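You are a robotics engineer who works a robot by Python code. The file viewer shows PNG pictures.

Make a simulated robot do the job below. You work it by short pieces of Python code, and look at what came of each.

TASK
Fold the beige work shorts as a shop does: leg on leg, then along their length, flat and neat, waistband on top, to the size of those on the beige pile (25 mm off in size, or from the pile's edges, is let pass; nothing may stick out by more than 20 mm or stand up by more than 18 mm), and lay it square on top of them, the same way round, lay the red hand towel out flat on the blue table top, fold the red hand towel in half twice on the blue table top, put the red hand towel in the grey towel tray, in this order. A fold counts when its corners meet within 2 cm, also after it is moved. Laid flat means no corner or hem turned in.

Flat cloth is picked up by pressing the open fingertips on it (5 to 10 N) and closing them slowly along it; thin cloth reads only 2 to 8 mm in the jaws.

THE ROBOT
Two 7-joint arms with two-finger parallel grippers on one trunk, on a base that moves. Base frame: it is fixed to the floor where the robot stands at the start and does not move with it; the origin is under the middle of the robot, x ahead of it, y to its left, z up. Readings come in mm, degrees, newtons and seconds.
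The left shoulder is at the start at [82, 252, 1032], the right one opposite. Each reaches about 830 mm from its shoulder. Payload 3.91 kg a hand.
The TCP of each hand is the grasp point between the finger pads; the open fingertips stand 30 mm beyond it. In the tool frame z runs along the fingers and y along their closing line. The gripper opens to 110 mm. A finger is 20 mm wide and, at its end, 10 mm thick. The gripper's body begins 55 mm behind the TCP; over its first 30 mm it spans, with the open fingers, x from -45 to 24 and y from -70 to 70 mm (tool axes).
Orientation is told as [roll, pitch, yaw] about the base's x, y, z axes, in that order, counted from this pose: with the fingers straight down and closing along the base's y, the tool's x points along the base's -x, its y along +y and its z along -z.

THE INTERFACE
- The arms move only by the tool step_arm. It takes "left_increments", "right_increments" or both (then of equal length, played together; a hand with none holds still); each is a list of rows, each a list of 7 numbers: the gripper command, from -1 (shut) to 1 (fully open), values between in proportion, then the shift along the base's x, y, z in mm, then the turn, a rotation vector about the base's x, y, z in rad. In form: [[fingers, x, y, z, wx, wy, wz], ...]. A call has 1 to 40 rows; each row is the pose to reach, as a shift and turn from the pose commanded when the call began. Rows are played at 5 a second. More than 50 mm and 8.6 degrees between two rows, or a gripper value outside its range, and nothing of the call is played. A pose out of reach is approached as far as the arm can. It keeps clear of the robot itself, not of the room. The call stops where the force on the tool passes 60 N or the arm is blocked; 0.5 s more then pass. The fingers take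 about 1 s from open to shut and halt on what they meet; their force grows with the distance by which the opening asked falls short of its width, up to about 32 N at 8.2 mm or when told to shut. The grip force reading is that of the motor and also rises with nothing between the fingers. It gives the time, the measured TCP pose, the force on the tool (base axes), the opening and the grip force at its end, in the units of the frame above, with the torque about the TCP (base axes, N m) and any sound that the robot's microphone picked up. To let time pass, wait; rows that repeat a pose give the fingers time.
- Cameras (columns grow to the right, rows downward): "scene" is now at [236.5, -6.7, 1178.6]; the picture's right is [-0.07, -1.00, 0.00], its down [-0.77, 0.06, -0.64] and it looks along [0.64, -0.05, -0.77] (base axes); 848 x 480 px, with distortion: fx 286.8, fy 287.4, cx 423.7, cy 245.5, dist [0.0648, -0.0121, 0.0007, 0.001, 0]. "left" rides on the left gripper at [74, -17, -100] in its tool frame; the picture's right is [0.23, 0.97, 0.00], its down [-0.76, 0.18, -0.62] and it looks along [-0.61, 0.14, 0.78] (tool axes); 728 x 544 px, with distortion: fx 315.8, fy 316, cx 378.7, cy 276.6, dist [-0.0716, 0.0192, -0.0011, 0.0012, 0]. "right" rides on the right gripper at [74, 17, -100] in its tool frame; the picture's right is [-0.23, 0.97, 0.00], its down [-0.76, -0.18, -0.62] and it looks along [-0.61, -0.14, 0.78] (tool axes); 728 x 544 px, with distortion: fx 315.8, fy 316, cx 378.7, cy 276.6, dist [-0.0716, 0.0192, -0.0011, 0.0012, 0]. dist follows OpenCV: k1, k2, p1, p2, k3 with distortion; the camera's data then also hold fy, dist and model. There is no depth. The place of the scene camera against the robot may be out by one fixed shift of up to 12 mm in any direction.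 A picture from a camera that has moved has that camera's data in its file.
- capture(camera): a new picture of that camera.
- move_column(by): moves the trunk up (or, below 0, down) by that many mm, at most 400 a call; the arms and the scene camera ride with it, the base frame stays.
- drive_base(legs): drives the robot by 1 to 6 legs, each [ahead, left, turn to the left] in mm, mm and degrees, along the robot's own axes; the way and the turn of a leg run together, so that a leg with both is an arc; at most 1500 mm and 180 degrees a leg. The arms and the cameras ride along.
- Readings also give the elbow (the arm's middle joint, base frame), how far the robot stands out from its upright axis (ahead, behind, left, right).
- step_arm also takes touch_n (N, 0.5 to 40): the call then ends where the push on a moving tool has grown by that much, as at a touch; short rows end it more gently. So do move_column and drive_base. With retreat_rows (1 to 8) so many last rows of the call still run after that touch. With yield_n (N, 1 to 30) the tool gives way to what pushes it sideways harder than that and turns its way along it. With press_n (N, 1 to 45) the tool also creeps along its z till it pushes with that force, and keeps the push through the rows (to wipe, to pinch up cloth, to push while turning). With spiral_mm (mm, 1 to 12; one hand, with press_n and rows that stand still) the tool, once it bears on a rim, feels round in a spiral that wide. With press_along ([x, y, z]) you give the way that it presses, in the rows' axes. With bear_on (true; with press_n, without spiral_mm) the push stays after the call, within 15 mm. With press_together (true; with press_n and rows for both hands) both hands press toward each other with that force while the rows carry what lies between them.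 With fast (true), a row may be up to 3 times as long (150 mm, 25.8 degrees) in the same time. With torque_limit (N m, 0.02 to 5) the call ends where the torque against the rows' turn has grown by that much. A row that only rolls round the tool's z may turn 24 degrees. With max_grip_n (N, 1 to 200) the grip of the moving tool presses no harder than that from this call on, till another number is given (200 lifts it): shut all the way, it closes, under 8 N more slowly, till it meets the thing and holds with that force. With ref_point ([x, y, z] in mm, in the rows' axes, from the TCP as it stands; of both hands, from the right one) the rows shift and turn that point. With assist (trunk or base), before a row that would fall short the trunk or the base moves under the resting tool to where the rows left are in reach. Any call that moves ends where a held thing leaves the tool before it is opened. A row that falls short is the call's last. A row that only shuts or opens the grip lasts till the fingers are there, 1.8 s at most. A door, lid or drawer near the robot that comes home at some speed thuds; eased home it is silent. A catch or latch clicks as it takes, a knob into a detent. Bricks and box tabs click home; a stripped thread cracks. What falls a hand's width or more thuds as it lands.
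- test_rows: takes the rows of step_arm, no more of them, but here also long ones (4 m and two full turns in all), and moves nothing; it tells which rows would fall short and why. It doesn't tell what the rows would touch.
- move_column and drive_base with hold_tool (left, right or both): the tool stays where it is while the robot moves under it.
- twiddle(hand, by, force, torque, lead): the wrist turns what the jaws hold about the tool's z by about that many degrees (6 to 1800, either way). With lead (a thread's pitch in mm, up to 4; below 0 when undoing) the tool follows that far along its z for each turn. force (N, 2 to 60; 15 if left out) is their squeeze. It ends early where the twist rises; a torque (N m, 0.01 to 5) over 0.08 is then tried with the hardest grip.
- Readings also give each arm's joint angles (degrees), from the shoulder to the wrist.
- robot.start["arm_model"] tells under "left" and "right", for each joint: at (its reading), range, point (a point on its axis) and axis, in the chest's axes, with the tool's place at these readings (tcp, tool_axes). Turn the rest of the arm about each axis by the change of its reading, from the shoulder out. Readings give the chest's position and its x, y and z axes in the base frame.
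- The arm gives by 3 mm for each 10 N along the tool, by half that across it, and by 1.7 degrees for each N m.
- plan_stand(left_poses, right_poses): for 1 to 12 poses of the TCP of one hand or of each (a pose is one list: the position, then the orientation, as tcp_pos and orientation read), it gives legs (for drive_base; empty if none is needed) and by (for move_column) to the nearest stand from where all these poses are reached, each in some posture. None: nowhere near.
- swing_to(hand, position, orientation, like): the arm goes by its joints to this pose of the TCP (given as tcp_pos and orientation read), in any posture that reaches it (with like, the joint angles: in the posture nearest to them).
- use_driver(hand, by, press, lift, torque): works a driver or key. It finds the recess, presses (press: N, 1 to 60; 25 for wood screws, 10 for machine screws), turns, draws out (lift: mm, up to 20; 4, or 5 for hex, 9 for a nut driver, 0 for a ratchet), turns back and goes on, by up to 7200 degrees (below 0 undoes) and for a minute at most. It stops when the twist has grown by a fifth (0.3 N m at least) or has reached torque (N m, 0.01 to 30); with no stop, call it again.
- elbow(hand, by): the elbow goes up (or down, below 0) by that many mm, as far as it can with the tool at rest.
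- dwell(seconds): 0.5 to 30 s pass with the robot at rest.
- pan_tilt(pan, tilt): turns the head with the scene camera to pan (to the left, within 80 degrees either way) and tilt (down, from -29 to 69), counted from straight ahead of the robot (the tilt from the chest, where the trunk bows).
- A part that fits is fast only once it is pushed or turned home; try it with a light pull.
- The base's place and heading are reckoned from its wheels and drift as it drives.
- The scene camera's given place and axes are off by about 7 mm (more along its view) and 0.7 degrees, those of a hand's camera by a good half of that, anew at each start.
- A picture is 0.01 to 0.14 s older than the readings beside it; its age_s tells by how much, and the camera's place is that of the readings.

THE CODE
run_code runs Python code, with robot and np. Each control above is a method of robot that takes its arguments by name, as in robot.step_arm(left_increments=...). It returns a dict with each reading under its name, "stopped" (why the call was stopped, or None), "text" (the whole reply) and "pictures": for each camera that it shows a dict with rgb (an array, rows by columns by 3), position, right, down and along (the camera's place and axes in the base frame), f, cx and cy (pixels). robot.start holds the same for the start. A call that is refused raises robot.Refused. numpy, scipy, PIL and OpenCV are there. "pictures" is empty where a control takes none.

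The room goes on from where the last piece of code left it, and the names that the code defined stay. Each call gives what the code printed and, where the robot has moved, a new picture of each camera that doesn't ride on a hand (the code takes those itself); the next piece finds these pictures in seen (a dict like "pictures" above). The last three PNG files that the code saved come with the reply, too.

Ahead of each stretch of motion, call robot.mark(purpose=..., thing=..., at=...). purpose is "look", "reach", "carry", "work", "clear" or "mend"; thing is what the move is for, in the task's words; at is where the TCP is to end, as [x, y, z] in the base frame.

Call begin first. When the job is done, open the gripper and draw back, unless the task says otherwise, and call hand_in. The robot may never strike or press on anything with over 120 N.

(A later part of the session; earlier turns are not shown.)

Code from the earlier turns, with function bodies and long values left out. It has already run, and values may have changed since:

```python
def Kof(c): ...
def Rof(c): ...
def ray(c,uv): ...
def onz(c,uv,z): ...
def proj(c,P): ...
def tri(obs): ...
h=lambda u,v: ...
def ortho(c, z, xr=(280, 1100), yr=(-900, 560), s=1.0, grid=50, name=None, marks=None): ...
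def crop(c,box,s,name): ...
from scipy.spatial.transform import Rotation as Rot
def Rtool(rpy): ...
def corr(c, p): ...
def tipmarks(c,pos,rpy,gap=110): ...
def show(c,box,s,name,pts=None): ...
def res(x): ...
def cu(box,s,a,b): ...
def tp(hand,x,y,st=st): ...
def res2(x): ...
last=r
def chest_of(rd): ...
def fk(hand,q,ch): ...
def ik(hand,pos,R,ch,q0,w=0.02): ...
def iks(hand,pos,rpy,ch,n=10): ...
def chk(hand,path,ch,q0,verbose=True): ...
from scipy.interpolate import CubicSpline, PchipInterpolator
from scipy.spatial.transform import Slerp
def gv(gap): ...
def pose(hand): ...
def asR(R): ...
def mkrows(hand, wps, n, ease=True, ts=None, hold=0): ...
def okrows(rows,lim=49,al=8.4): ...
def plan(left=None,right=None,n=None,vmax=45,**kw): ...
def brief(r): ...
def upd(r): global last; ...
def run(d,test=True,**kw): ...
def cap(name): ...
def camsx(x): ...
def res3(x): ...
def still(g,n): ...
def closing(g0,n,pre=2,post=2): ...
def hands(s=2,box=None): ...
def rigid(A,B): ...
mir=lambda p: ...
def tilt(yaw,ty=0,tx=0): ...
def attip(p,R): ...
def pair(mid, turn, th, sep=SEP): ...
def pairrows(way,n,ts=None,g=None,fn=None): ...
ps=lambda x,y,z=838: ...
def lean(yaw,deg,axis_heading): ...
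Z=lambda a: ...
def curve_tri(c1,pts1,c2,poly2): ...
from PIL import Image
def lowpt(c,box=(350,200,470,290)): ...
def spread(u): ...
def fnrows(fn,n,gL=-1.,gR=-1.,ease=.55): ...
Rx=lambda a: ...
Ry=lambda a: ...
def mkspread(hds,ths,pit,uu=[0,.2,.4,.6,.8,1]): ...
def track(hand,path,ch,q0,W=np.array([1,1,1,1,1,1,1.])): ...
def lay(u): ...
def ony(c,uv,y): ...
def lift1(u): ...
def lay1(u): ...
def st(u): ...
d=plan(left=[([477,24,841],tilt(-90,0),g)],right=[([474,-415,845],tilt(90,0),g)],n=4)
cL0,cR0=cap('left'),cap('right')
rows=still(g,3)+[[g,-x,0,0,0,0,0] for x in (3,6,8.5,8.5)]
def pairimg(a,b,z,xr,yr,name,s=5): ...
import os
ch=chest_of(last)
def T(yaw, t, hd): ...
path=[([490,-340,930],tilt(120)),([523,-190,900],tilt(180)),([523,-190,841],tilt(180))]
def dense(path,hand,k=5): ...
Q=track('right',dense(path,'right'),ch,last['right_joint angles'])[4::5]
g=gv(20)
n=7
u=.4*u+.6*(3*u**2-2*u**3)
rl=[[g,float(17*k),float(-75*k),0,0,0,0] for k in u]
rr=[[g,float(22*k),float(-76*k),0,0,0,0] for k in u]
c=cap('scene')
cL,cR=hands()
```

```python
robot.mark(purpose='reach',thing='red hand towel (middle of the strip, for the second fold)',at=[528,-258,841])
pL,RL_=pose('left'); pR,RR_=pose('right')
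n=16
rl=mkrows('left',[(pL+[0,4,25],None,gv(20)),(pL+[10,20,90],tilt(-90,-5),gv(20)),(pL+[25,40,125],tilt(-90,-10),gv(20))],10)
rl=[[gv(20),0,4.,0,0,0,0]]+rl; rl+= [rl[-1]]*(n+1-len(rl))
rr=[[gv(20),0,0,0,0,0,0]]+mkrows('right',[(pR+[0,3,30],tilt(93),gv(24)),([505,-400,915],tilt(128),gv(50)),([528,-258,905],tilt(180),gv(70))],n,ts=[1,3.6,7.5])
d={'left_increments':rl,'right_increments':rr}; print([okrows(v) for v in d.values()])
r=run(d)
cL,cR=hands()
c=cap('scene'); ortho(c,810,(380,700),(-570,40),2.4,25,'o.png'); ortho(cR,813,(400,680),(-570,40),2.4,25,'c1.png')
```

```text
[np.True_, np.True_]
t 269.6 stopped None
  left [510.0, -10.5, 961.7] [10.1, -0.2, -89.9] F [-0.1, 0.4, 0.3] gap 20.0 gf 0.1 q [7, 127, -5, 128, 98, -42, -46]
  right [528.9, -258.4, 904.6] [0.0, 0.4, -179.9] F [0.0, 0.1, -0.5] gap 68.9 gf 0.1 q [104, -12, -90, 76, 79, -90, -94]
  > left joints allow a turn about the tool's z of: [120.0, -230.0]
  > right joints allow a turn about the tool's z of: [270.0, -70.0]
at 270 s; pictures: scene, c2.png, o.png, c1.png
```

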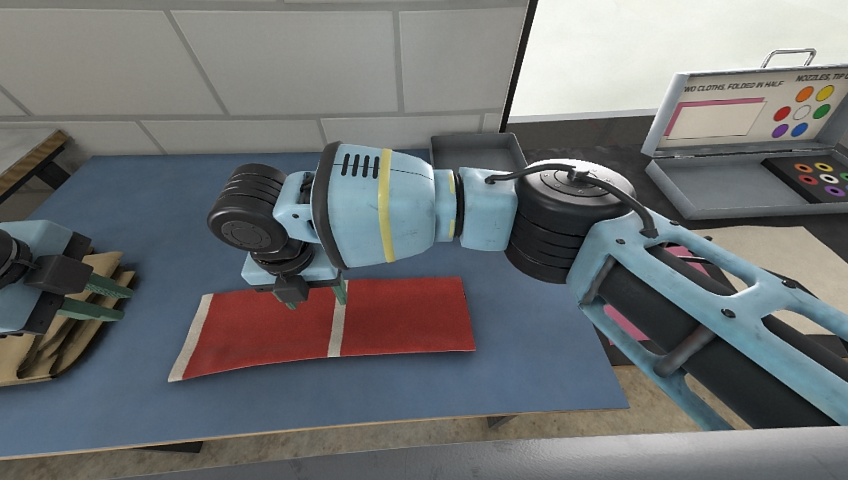

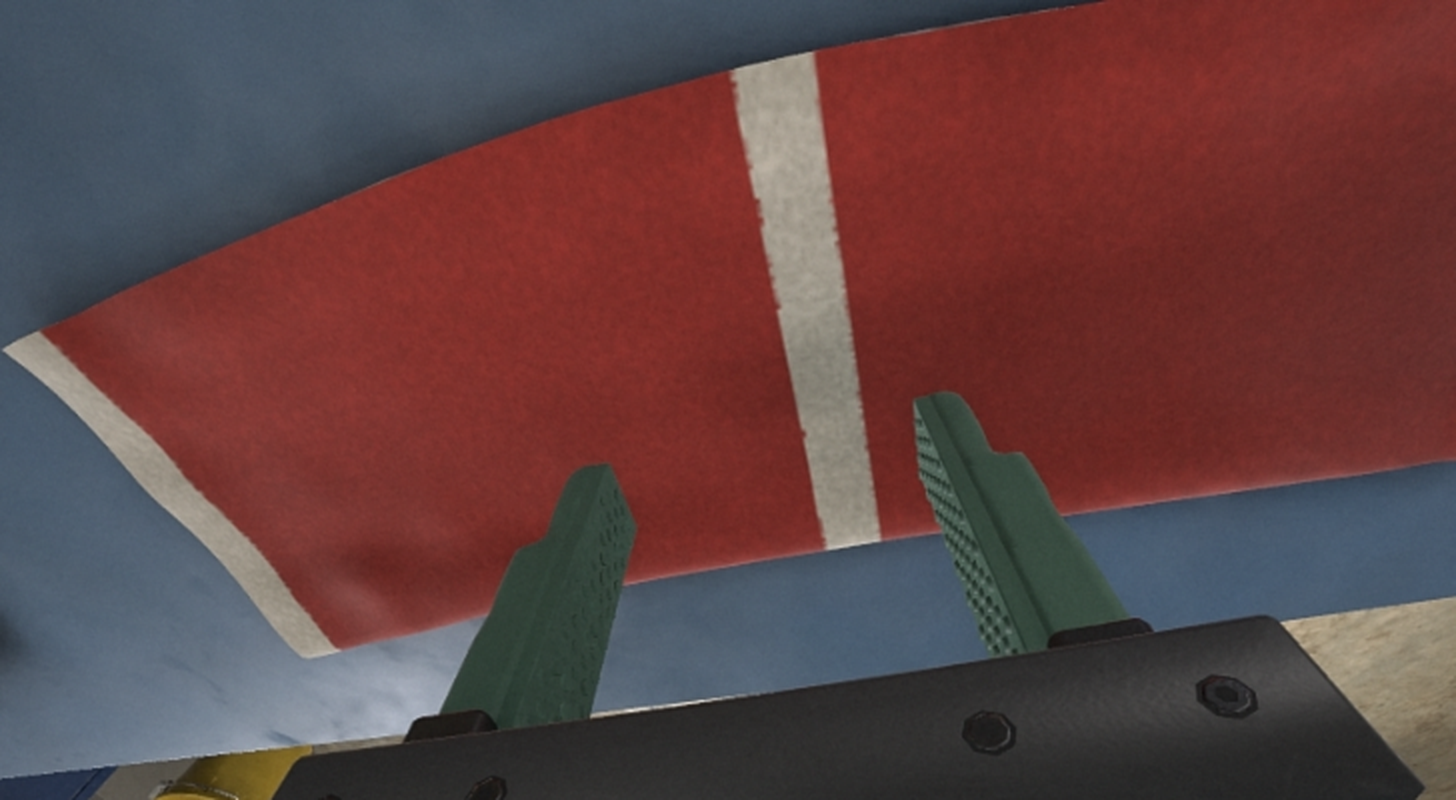

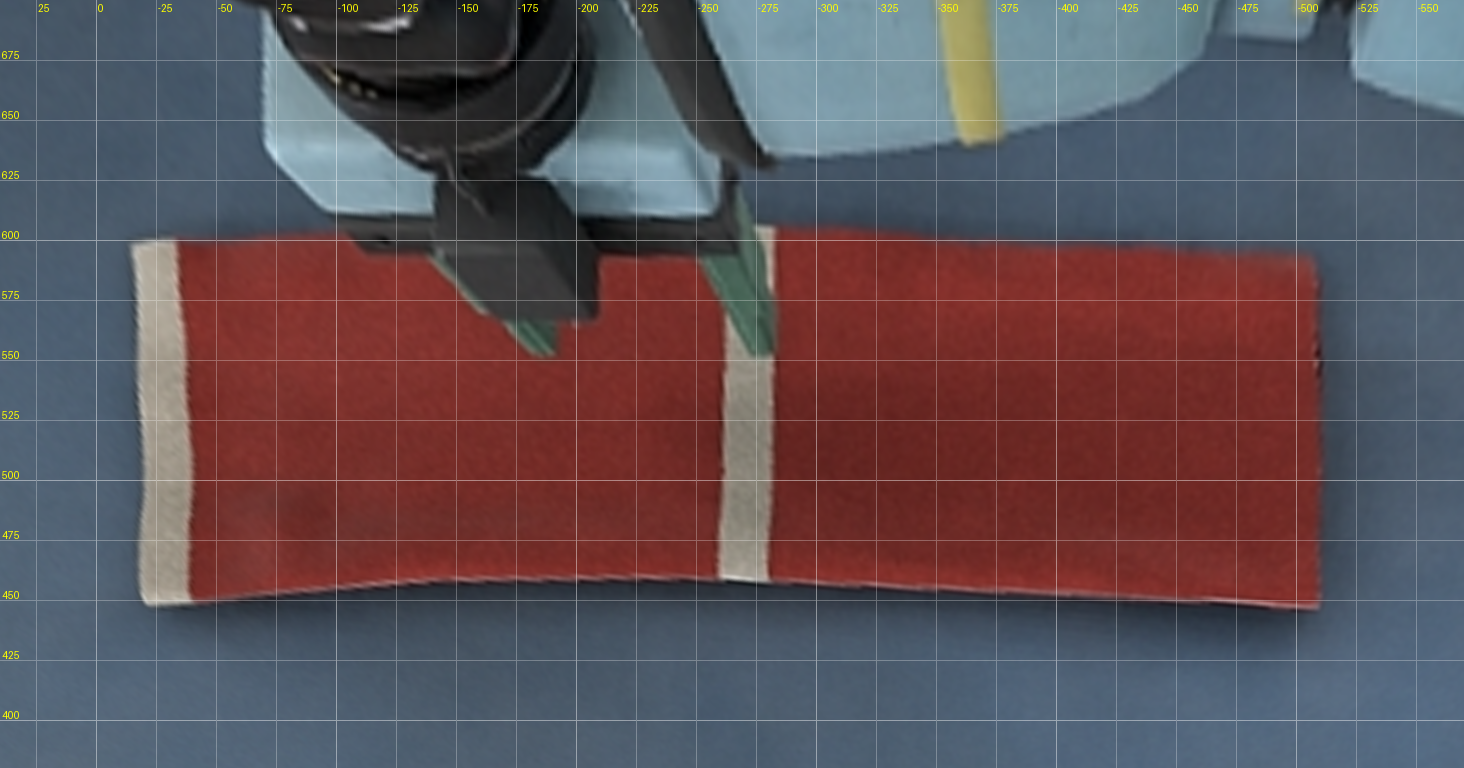

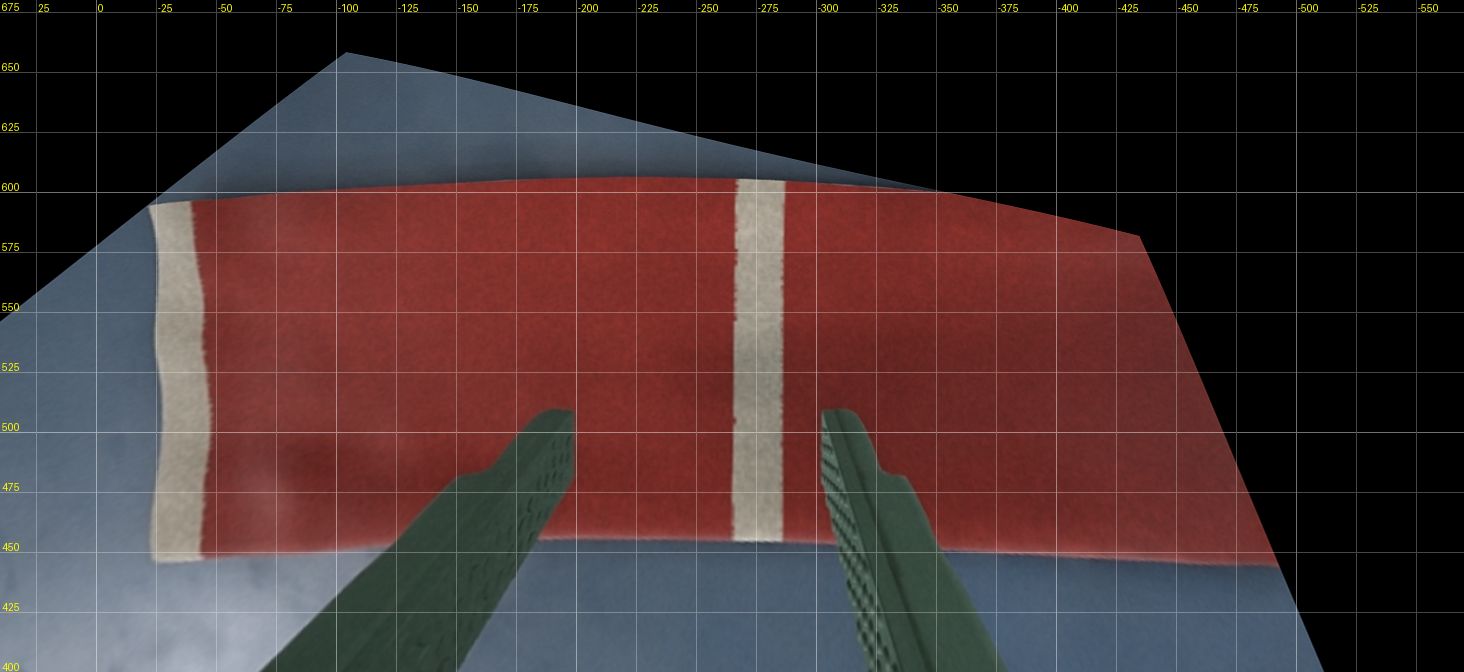

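```python
d=plan(right=[([528,-264,846],tilt(180),gv(70))],n=4)
r=run(d)
cR0=cap('right'); ortho(cR0,813,(440,620),(-400,-130),4,10,'c1.png')
print(onz(cR0,h(611,465),pose('right')[0][2]-30),onz(cR0,h(914,399),pose('right')[0][2]-30))
```

```text
t 270.8 stopped None
  left [510.1, -10.6, 961.7] [10.1, -0.2, -89.9] F [-0.4, 0.1, 0.2] gap 20.0 gf 0.1 q [7, 127, -5, 128, 98, -42, -46]
  right [528.0, -264.6, 845.4] [-0.1, -0.1, -179.9] F [-0.1, 0.1, -0.2] gap 68.9 gf 0.1 q [99, -11, -95, 74, 76, -84, -95]
  > right joints allow a turn about the tool's z of: [280.0, -70.0]
[ 538.  -230.   815.4] [ 538.7 -299.5  815.4]
at 271 s; pictures: scene, c1.png
```

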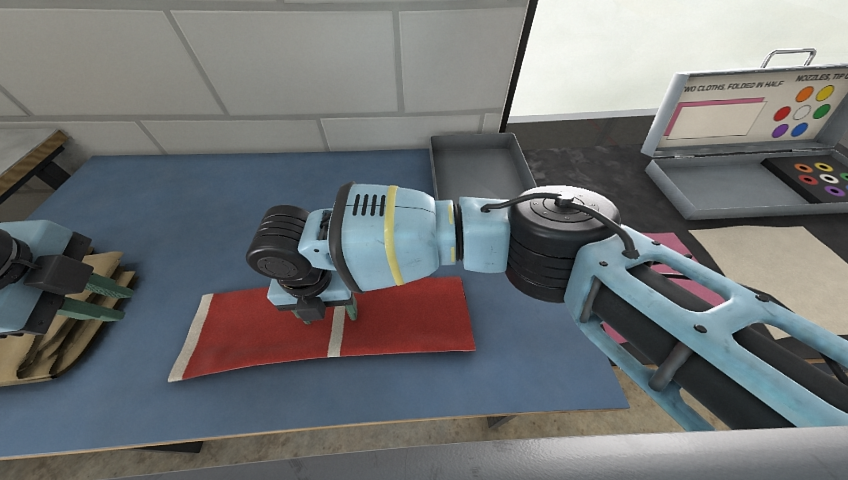

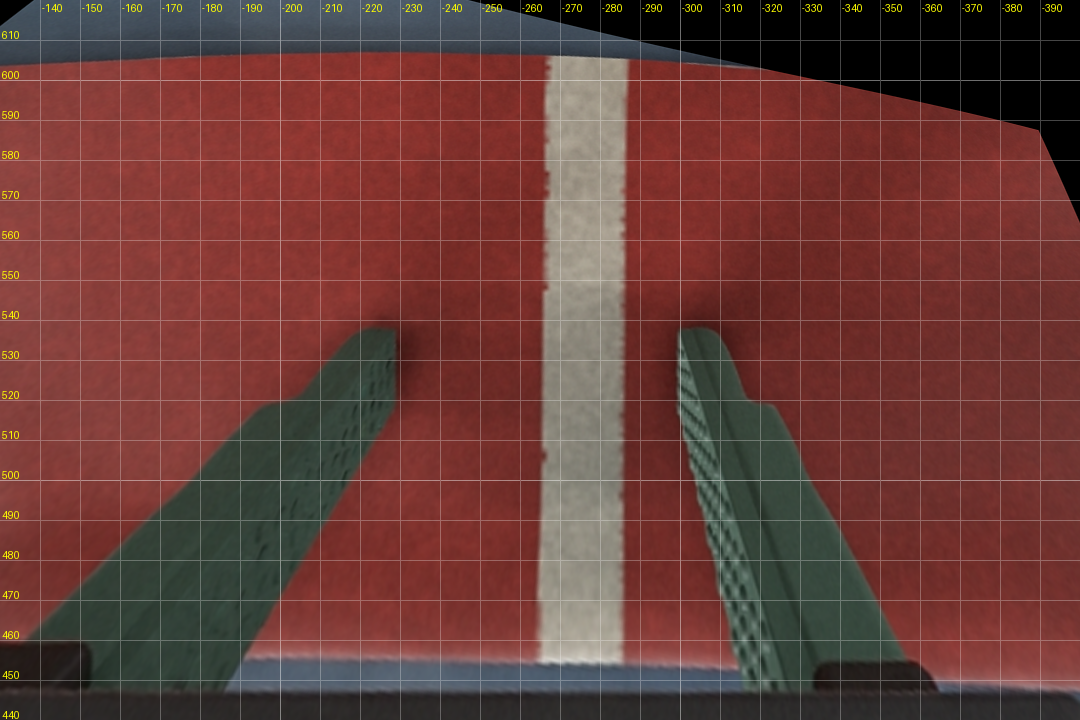

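```python
rows=closing(gv(70),10,3,2)
r=run({'right_increments':rows},test=False,press_n=10)
cL,cR=hands()
c=cap('scene'); ortho(c,810,(380,700),(-570,40),2.4,25,'o.png');
```

```text
t 276.0 stopped None
  left [509.4, -10.8, 962.2] [10.1, -0.2, -89.9] F [-0.4, 0.0, 0.1] gap 20.0 gf 0.1 q [7, 127, -5, 128, 98, -42, -46]
  right [527.7, -263.8, 838.4] [0.0, -0.3, 179.8] F [-1.1, -0.8, 10.2] gap 8.8 gf 32.4 q [99, -12, -95, 73, 76, -84, -95]
  > right joints allow a turn about the tool's z of: [280.0, -70.0]
at 276 s; pictures: scene, c1.png, c2.png, o.png
```

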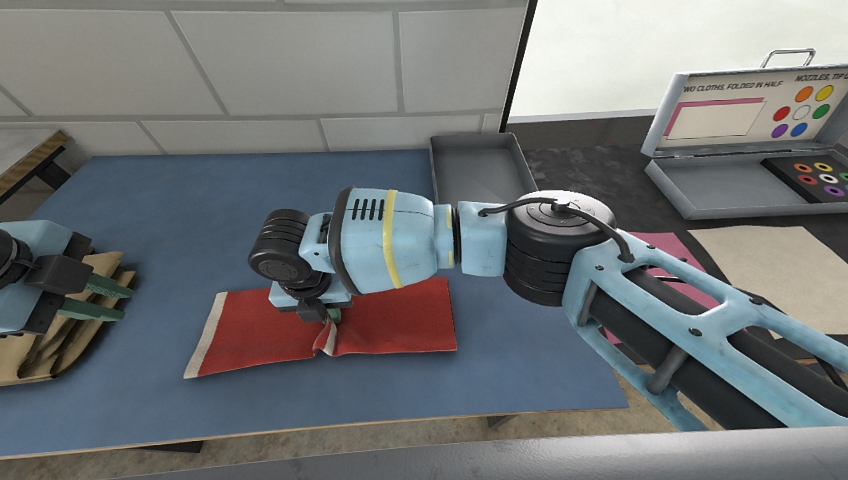

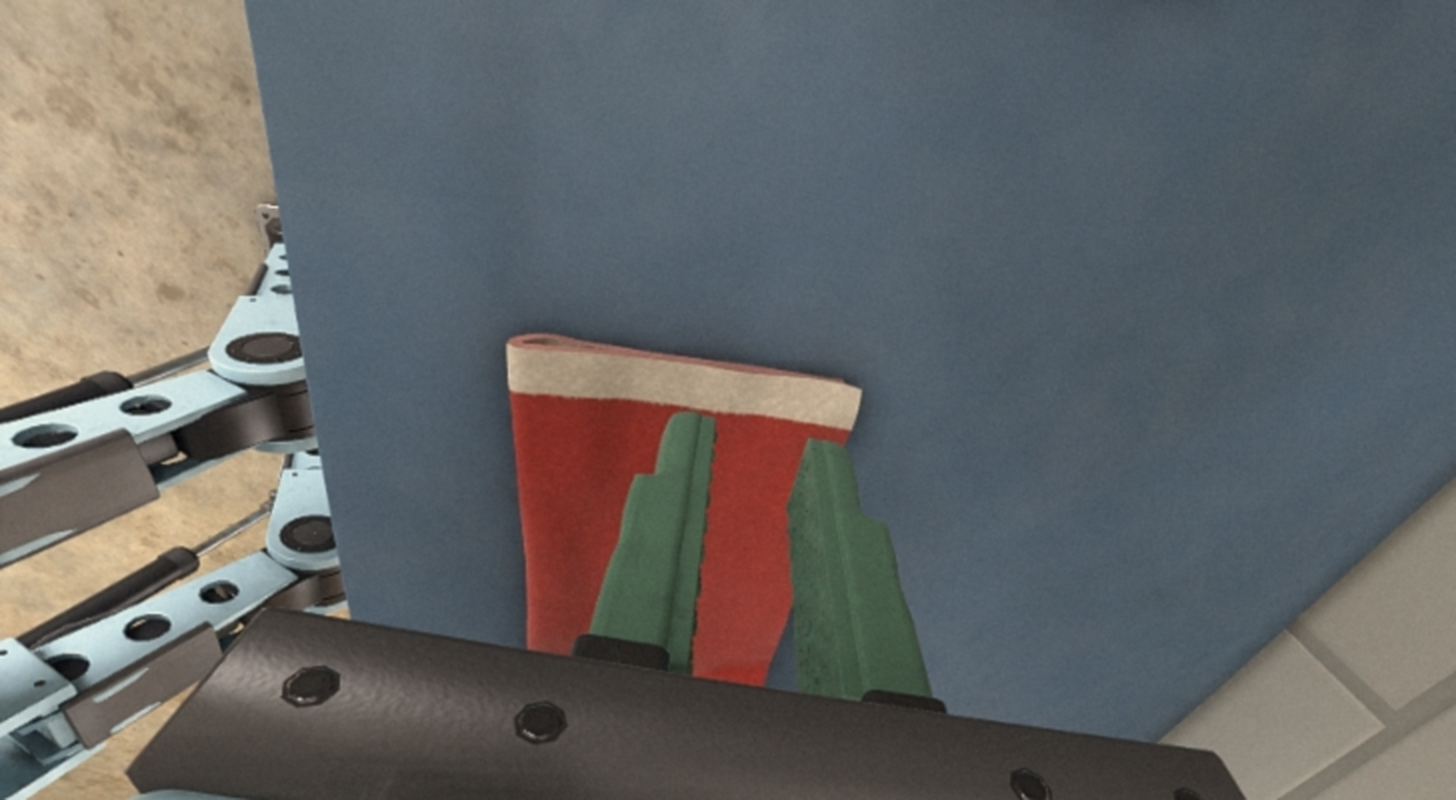

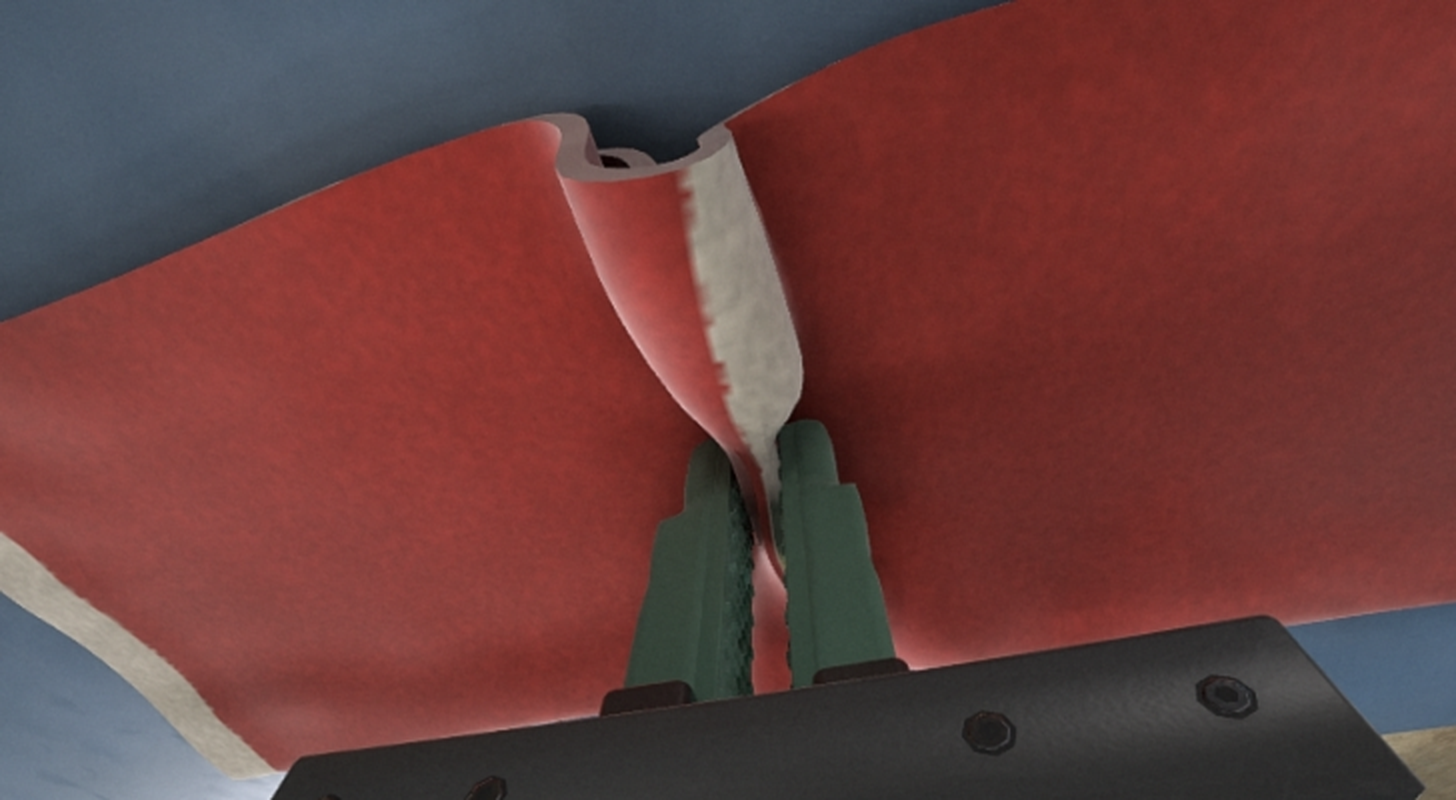

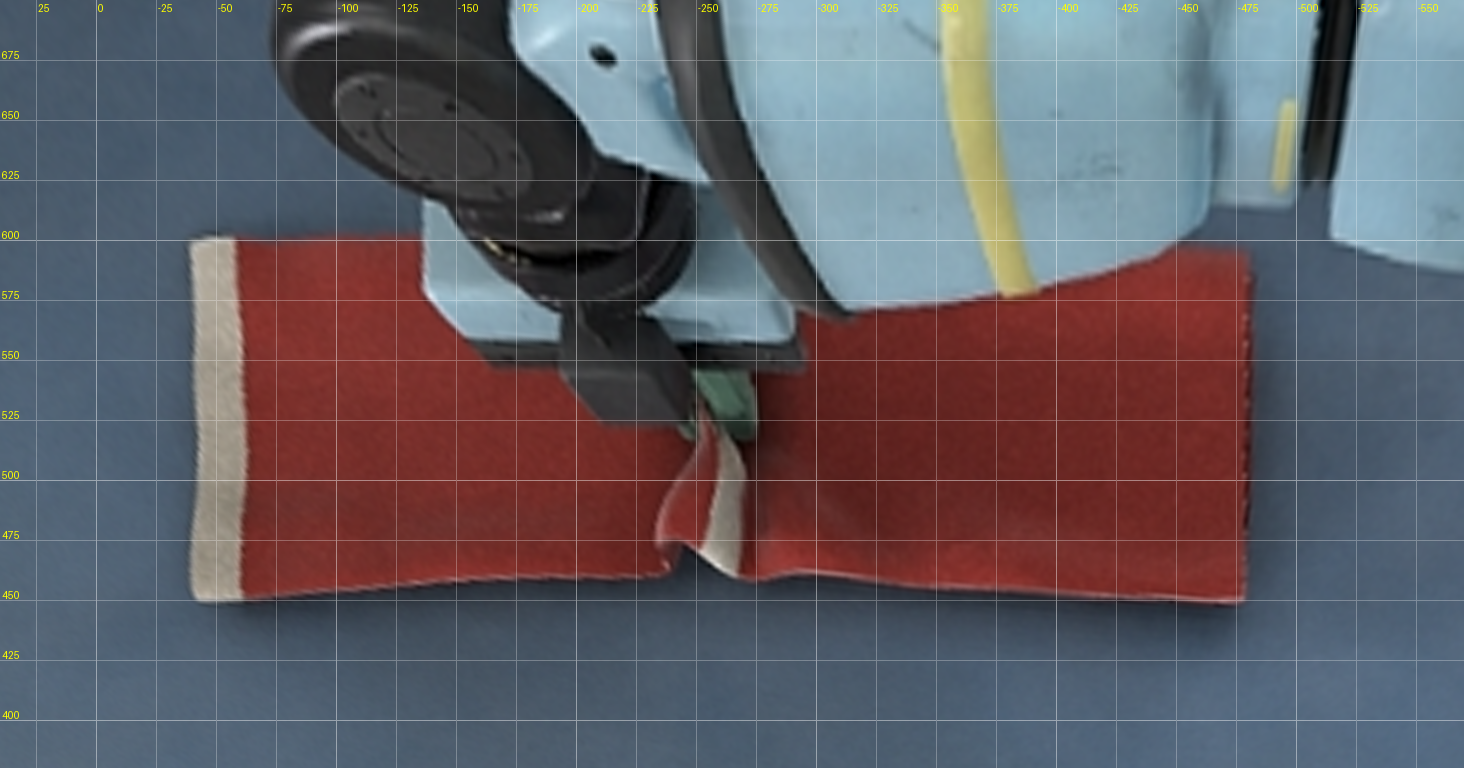

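```python
robot.mark(purpose='work',thing='red hand towel (second fold)',at=[528,-497,859])
pR,RR_=pose('right'); t0=pR+30*RR_[:,2]
uu=[0,.3,.65,1]
fy=PchipInterpolator(uu,[t0[1],t0[1],-252,-225]); fz=PchipInterpolator(uu,[t0[2],890,990,1062]); ft=PchipInterpolator(uu,[0,0,8,26])
def l2(u):
    R=T(180,ft(u),90); return None,(attip([t0[0],fy(u),fz(u)],R),R)
d=fnrows(l2,11,ease=.7); print([okrows(v) for v in d.values()])
r=run(d)
cL,cR=hands()
c=cap('scene'); show(c,(200,130,420,330),5,'s.png')
```

```text
[np.True_]
t 278.7 stopped None
  left [510.0, -10.7, 961.6] [10.1, -0.2, -89.9] F [-0.4, 0.5, 0.0] gap 20.0 gf 0.1 q [7, 127, -5, 128, 98, -42, -46]
  right [528.1, -239.5, 1085.4] [-25.7, 0.2, -179.7] F [0.2, 0.0, -1.4] gap 8.5 gf 32.4 q [111, -4, -69, 88, 85, -86, -91]
  > right joints allow a turn about the tool's z of: [260.0, -80.0]
at 280 s; pictures: scene, c1.png, c2.png, s.png
```

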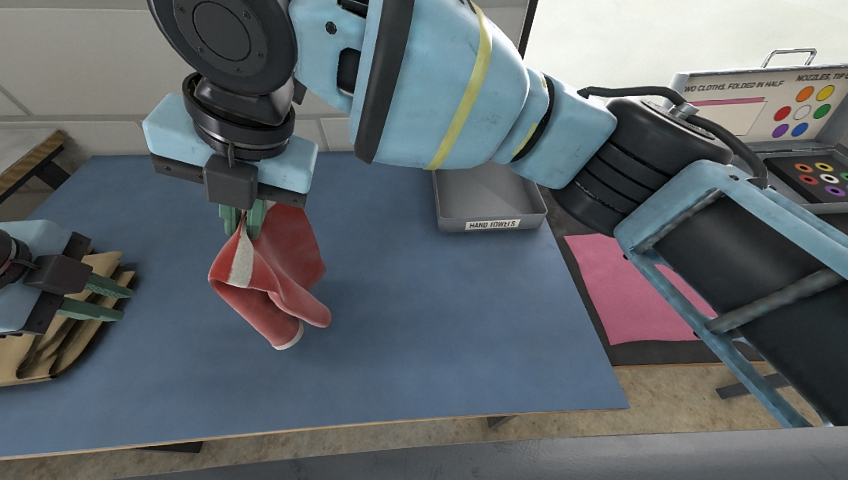

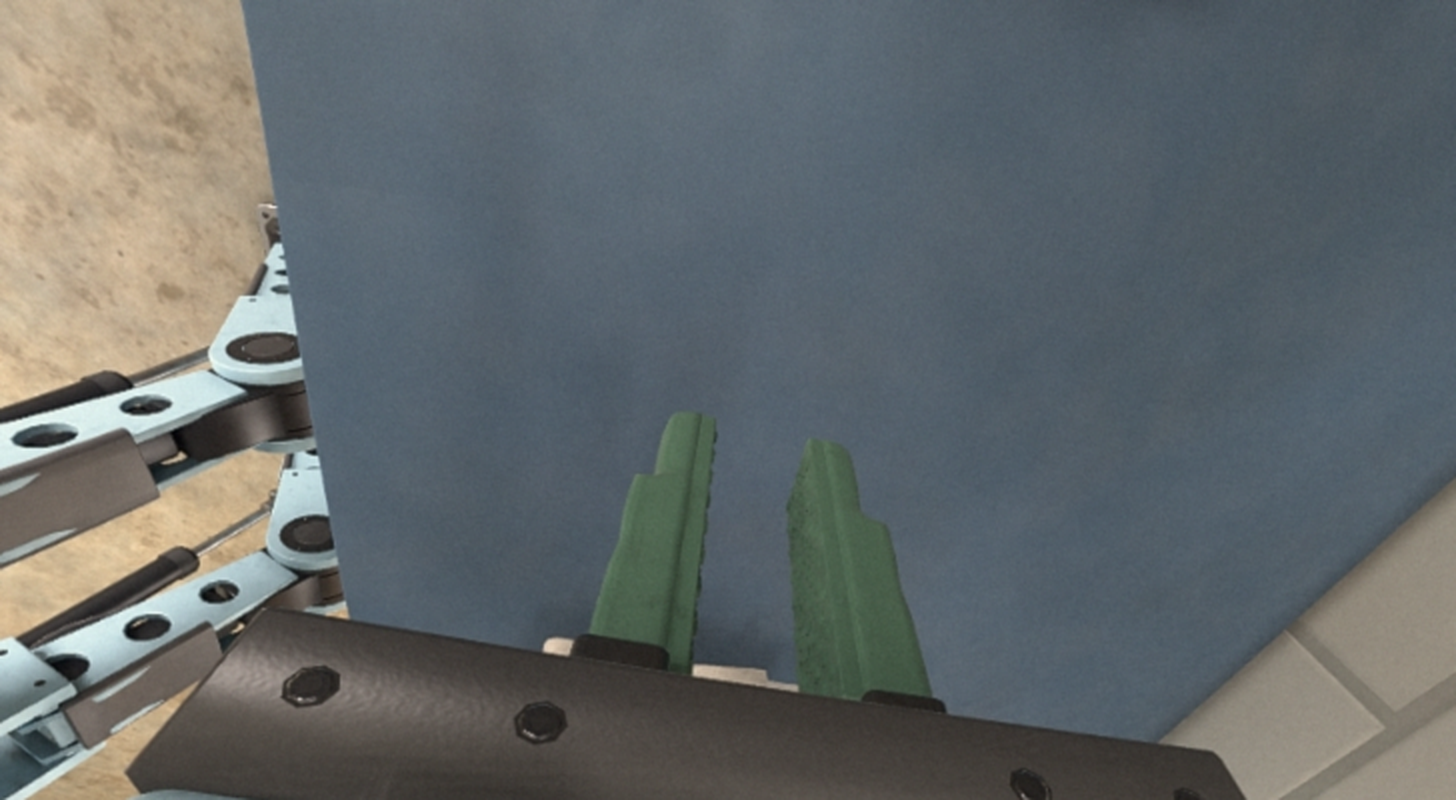

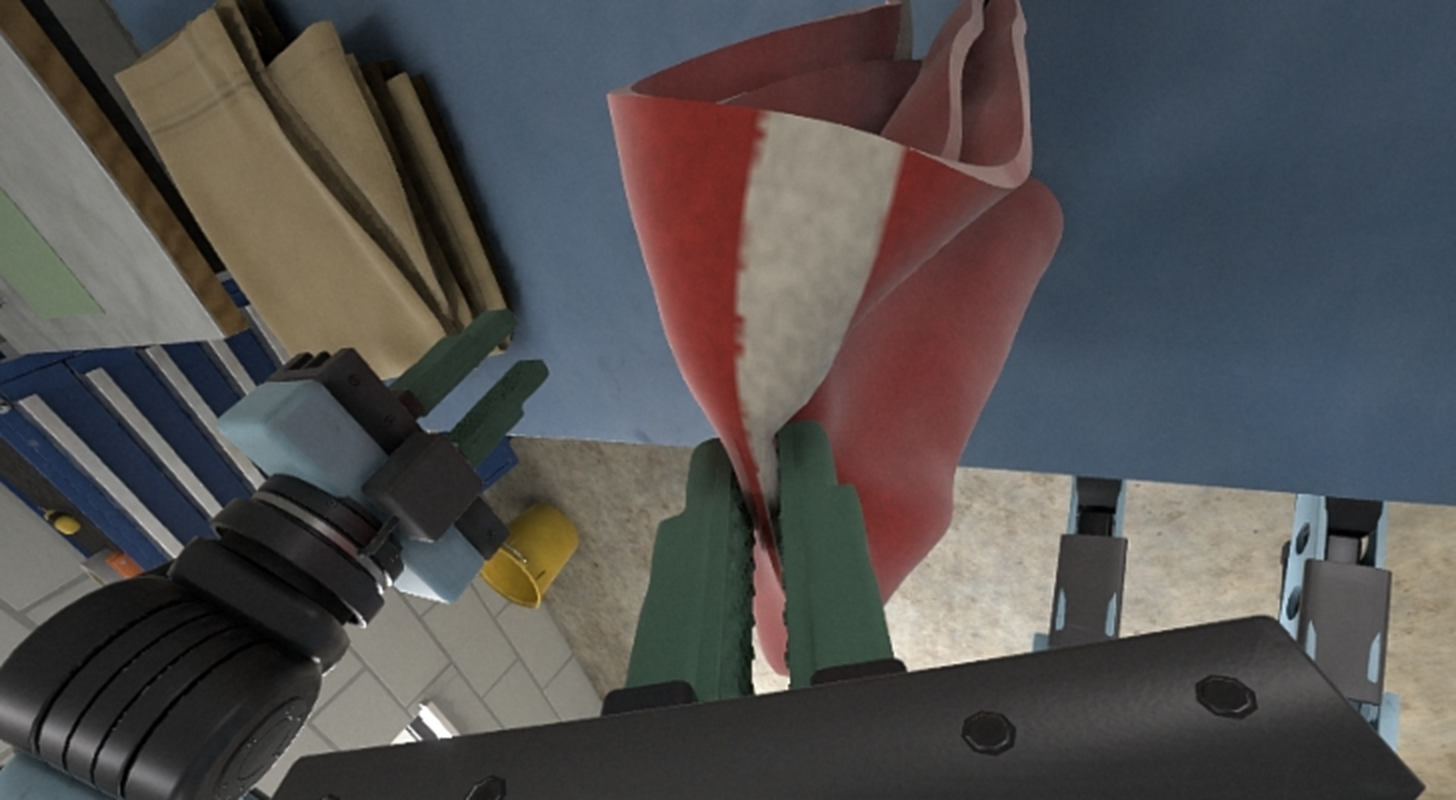

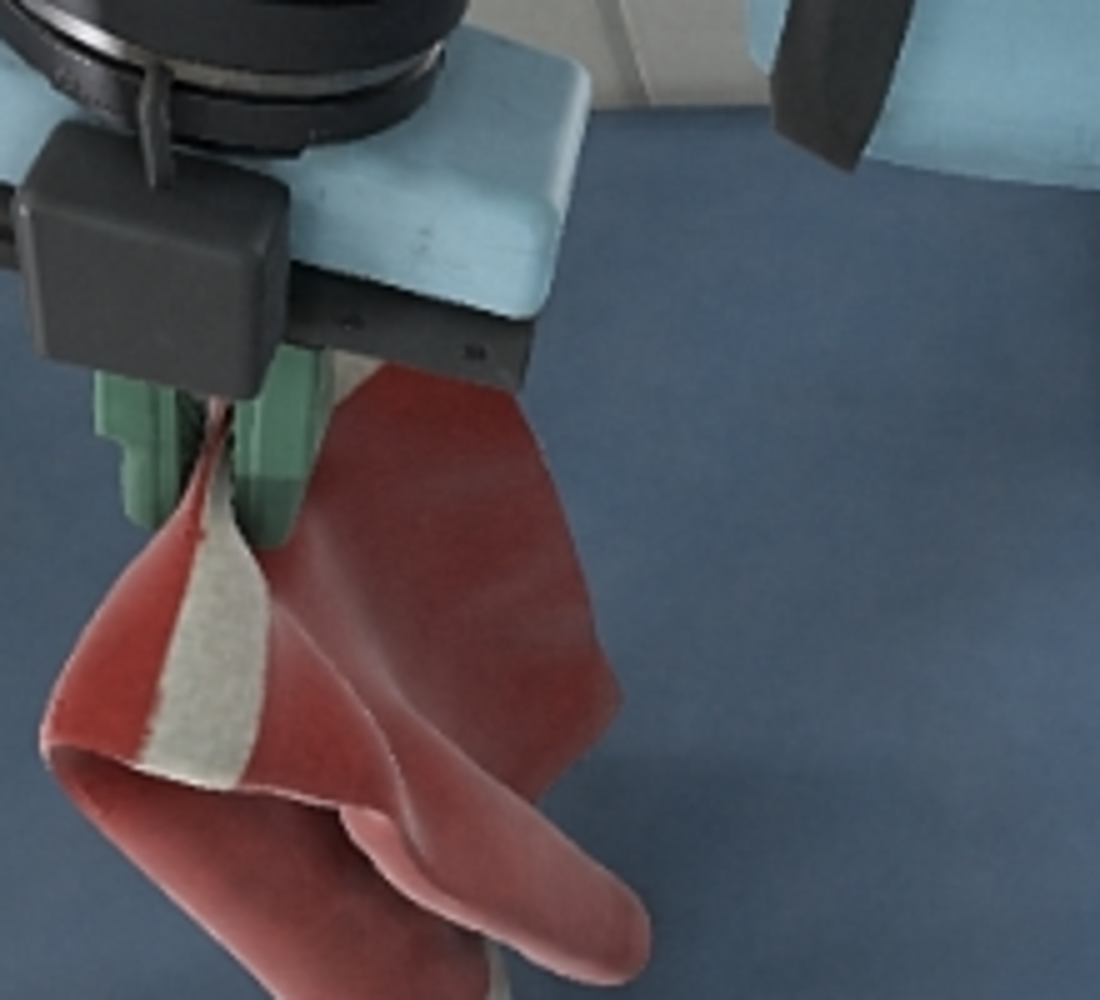

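```python
cL,cR=cap('left'),cap('right'); c=cap('scene')
show(c,(190,180,370,370),6,'s.png'); show(cR,(280,0,560,360),3,'c2.png'); Image.fromarray(cL['rgb']).resize((1456,1088),Image.LANCZOS).save('c1.png')
print(cR['position'],c['position'])
```

```text
[ 603.1 -294.8 1164.8] [ 296.6 -408.5 1309.4]
at 283 s; pictures: s.png, c2.png, c1.png
```

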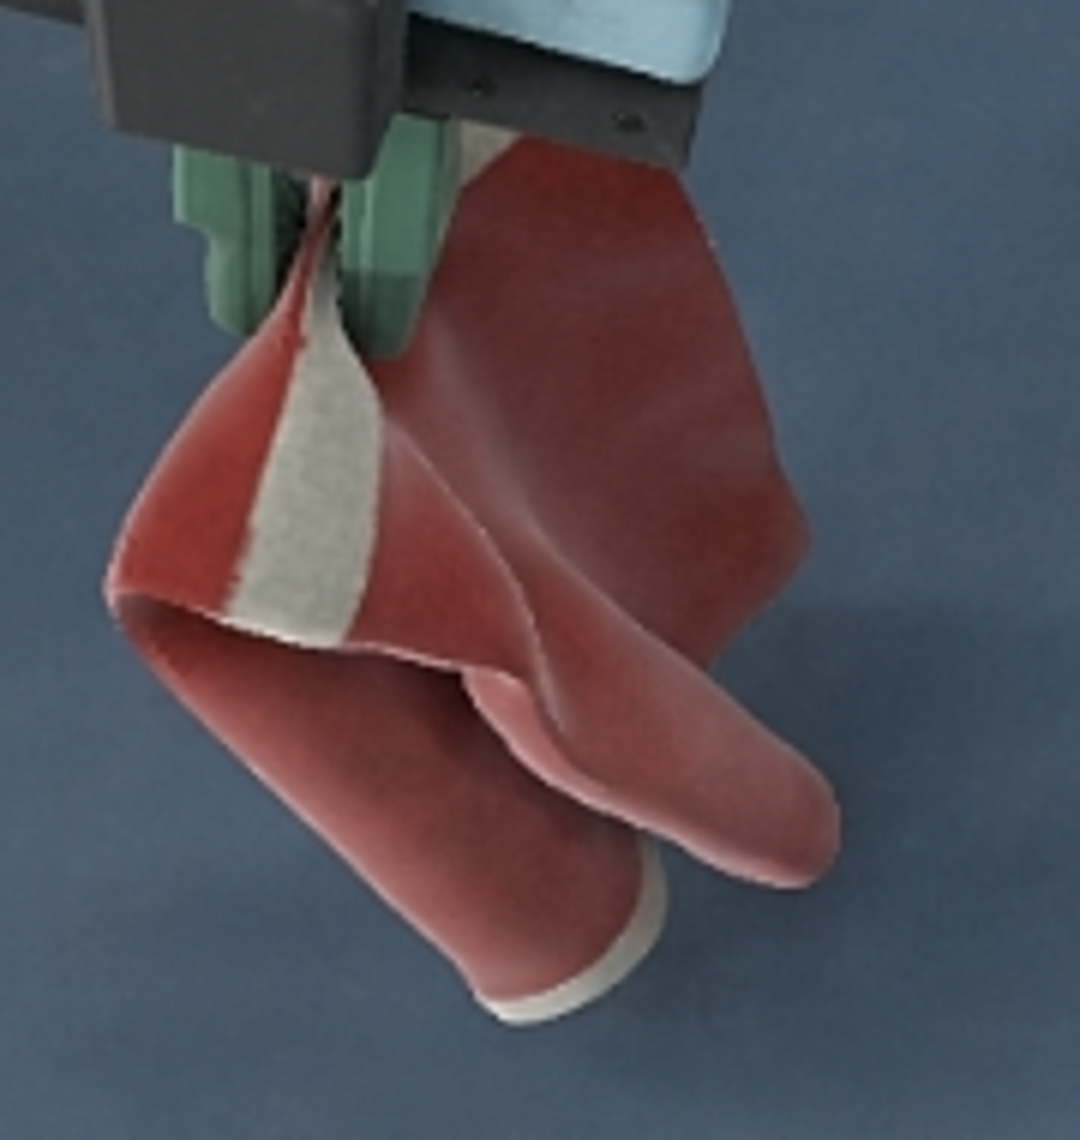

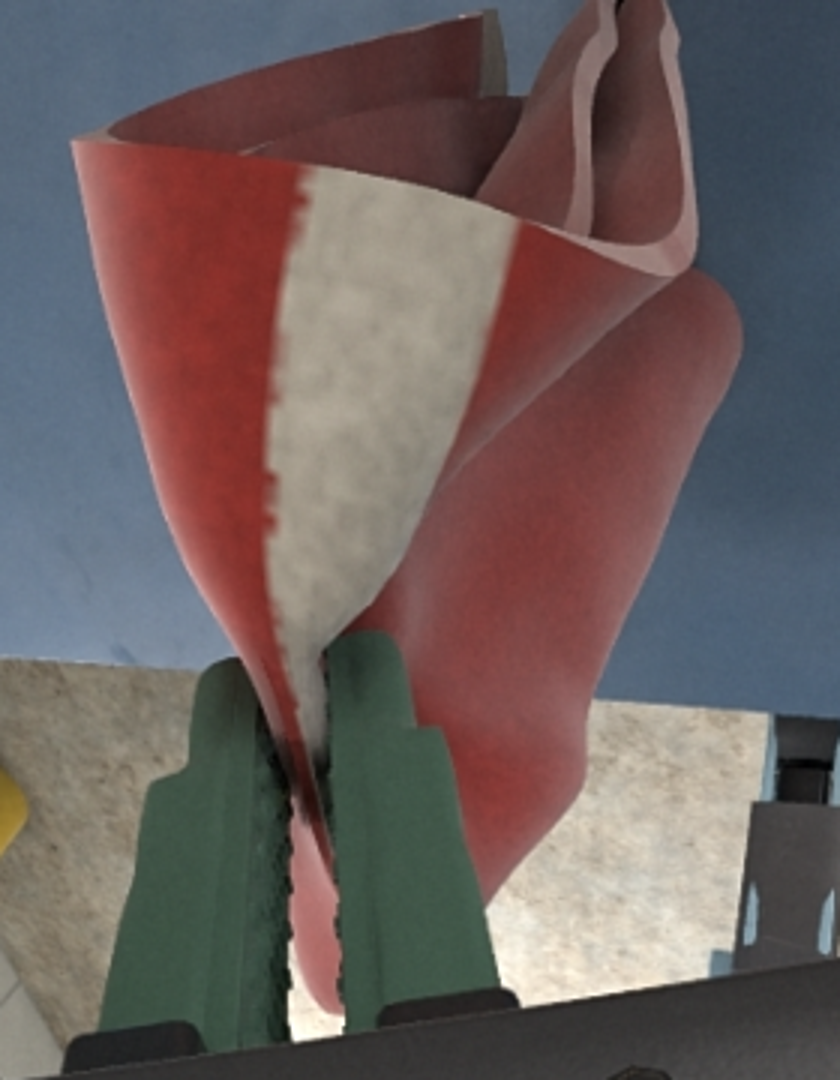

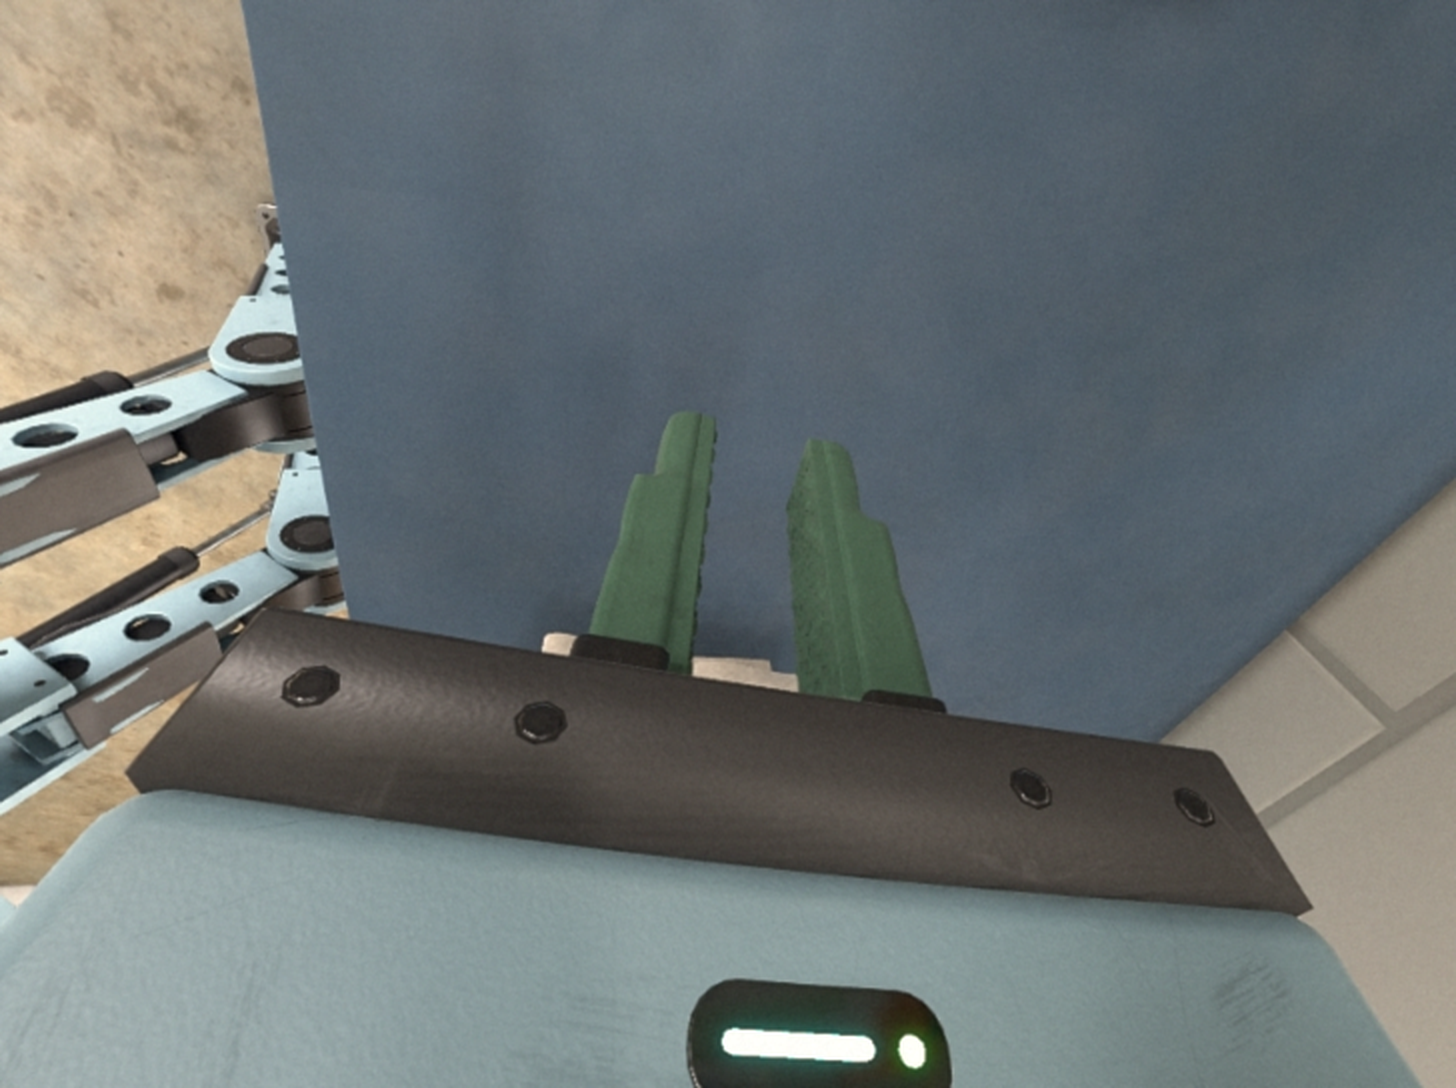

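```python
pR,RR_=pose('right'); t0=pR+30*RR_[:,2]; print(t0)
uu=[0,.15,.36,.6,.82,1]
fy=PchipInterpolator(uu,[t0[1],-240,-298,-378,-448,-495]); fz=PchipInterpolator(uu,[t0[2],1020,974,908,864,847]); ft=PchipInterpolator(uu,[25.7,38,55,67,67,64])
def l3(u):
    R=T(180,ft(u),90); return None,(attip([528,fy(u),fz(u)],R),R)
print(track('right',[l3(u)[1] for u in np.linspace(0,1,21)[1:]],chest_of(last),last['right_joint angles'])[3::4].round(0))
d=fnrows(l3,17,ease=.4); print([okrows(v) for v in d.values()]); print(robot.test_rows(**d)['text'])
```

```text
[ 528.1 -226.5 1058.4]
[[  97.    9.  -68.  103.   78.  -70.  -93.]
 [  80.   25.  -64.  113.   79.  -54. -107.]
 [  65.   36.  -59.  112.   94.  -45. -133.]
 [  58.   43.  -54.  110.  104.  -47. -150.]
 [  55.   49.  -51.  108.  109.  -50. -157.]]
[np.True_]
every row is in reach
at 286 s; pictures: scene
```

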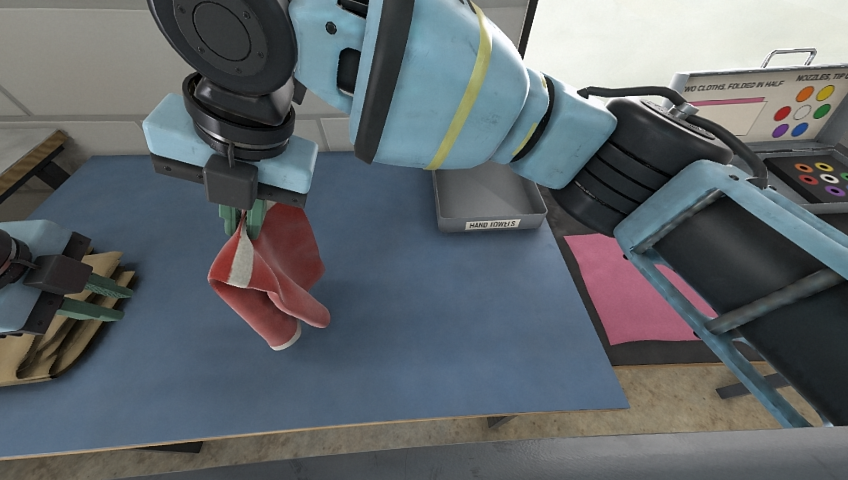

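```python
r=run(d,test=False); print(last['right_elbow'])
cL,cR=hands()
c=cap('scene'); ortho(c,812,(400,660),(-580,-200),3.5,25,'o.png');
```

```text
t 290.6 stopped None
  left [509.9, -10.7, 961.7] [10.1, -0.2, -89.9] F [-0.6, 0.5, 0.4] gap 20.0 gf 0.1 q [7, 127, -5, 128, 98, -42, -46]
  right [526.9, -521.5, 859.3] [-64.5, -0.3, 179.8] F [0.4, 0.6, -1.2] gap 7.9 gf 30.9 q [56, 50, -53, 108, 110, -49, -158]
  > right joints allow a turn about the tool's z of: [360.0, -10.0]
[294.9, -895.0, 967.0]
at 291 s; pictures: scene, c1.png, c2.png, o.png
```

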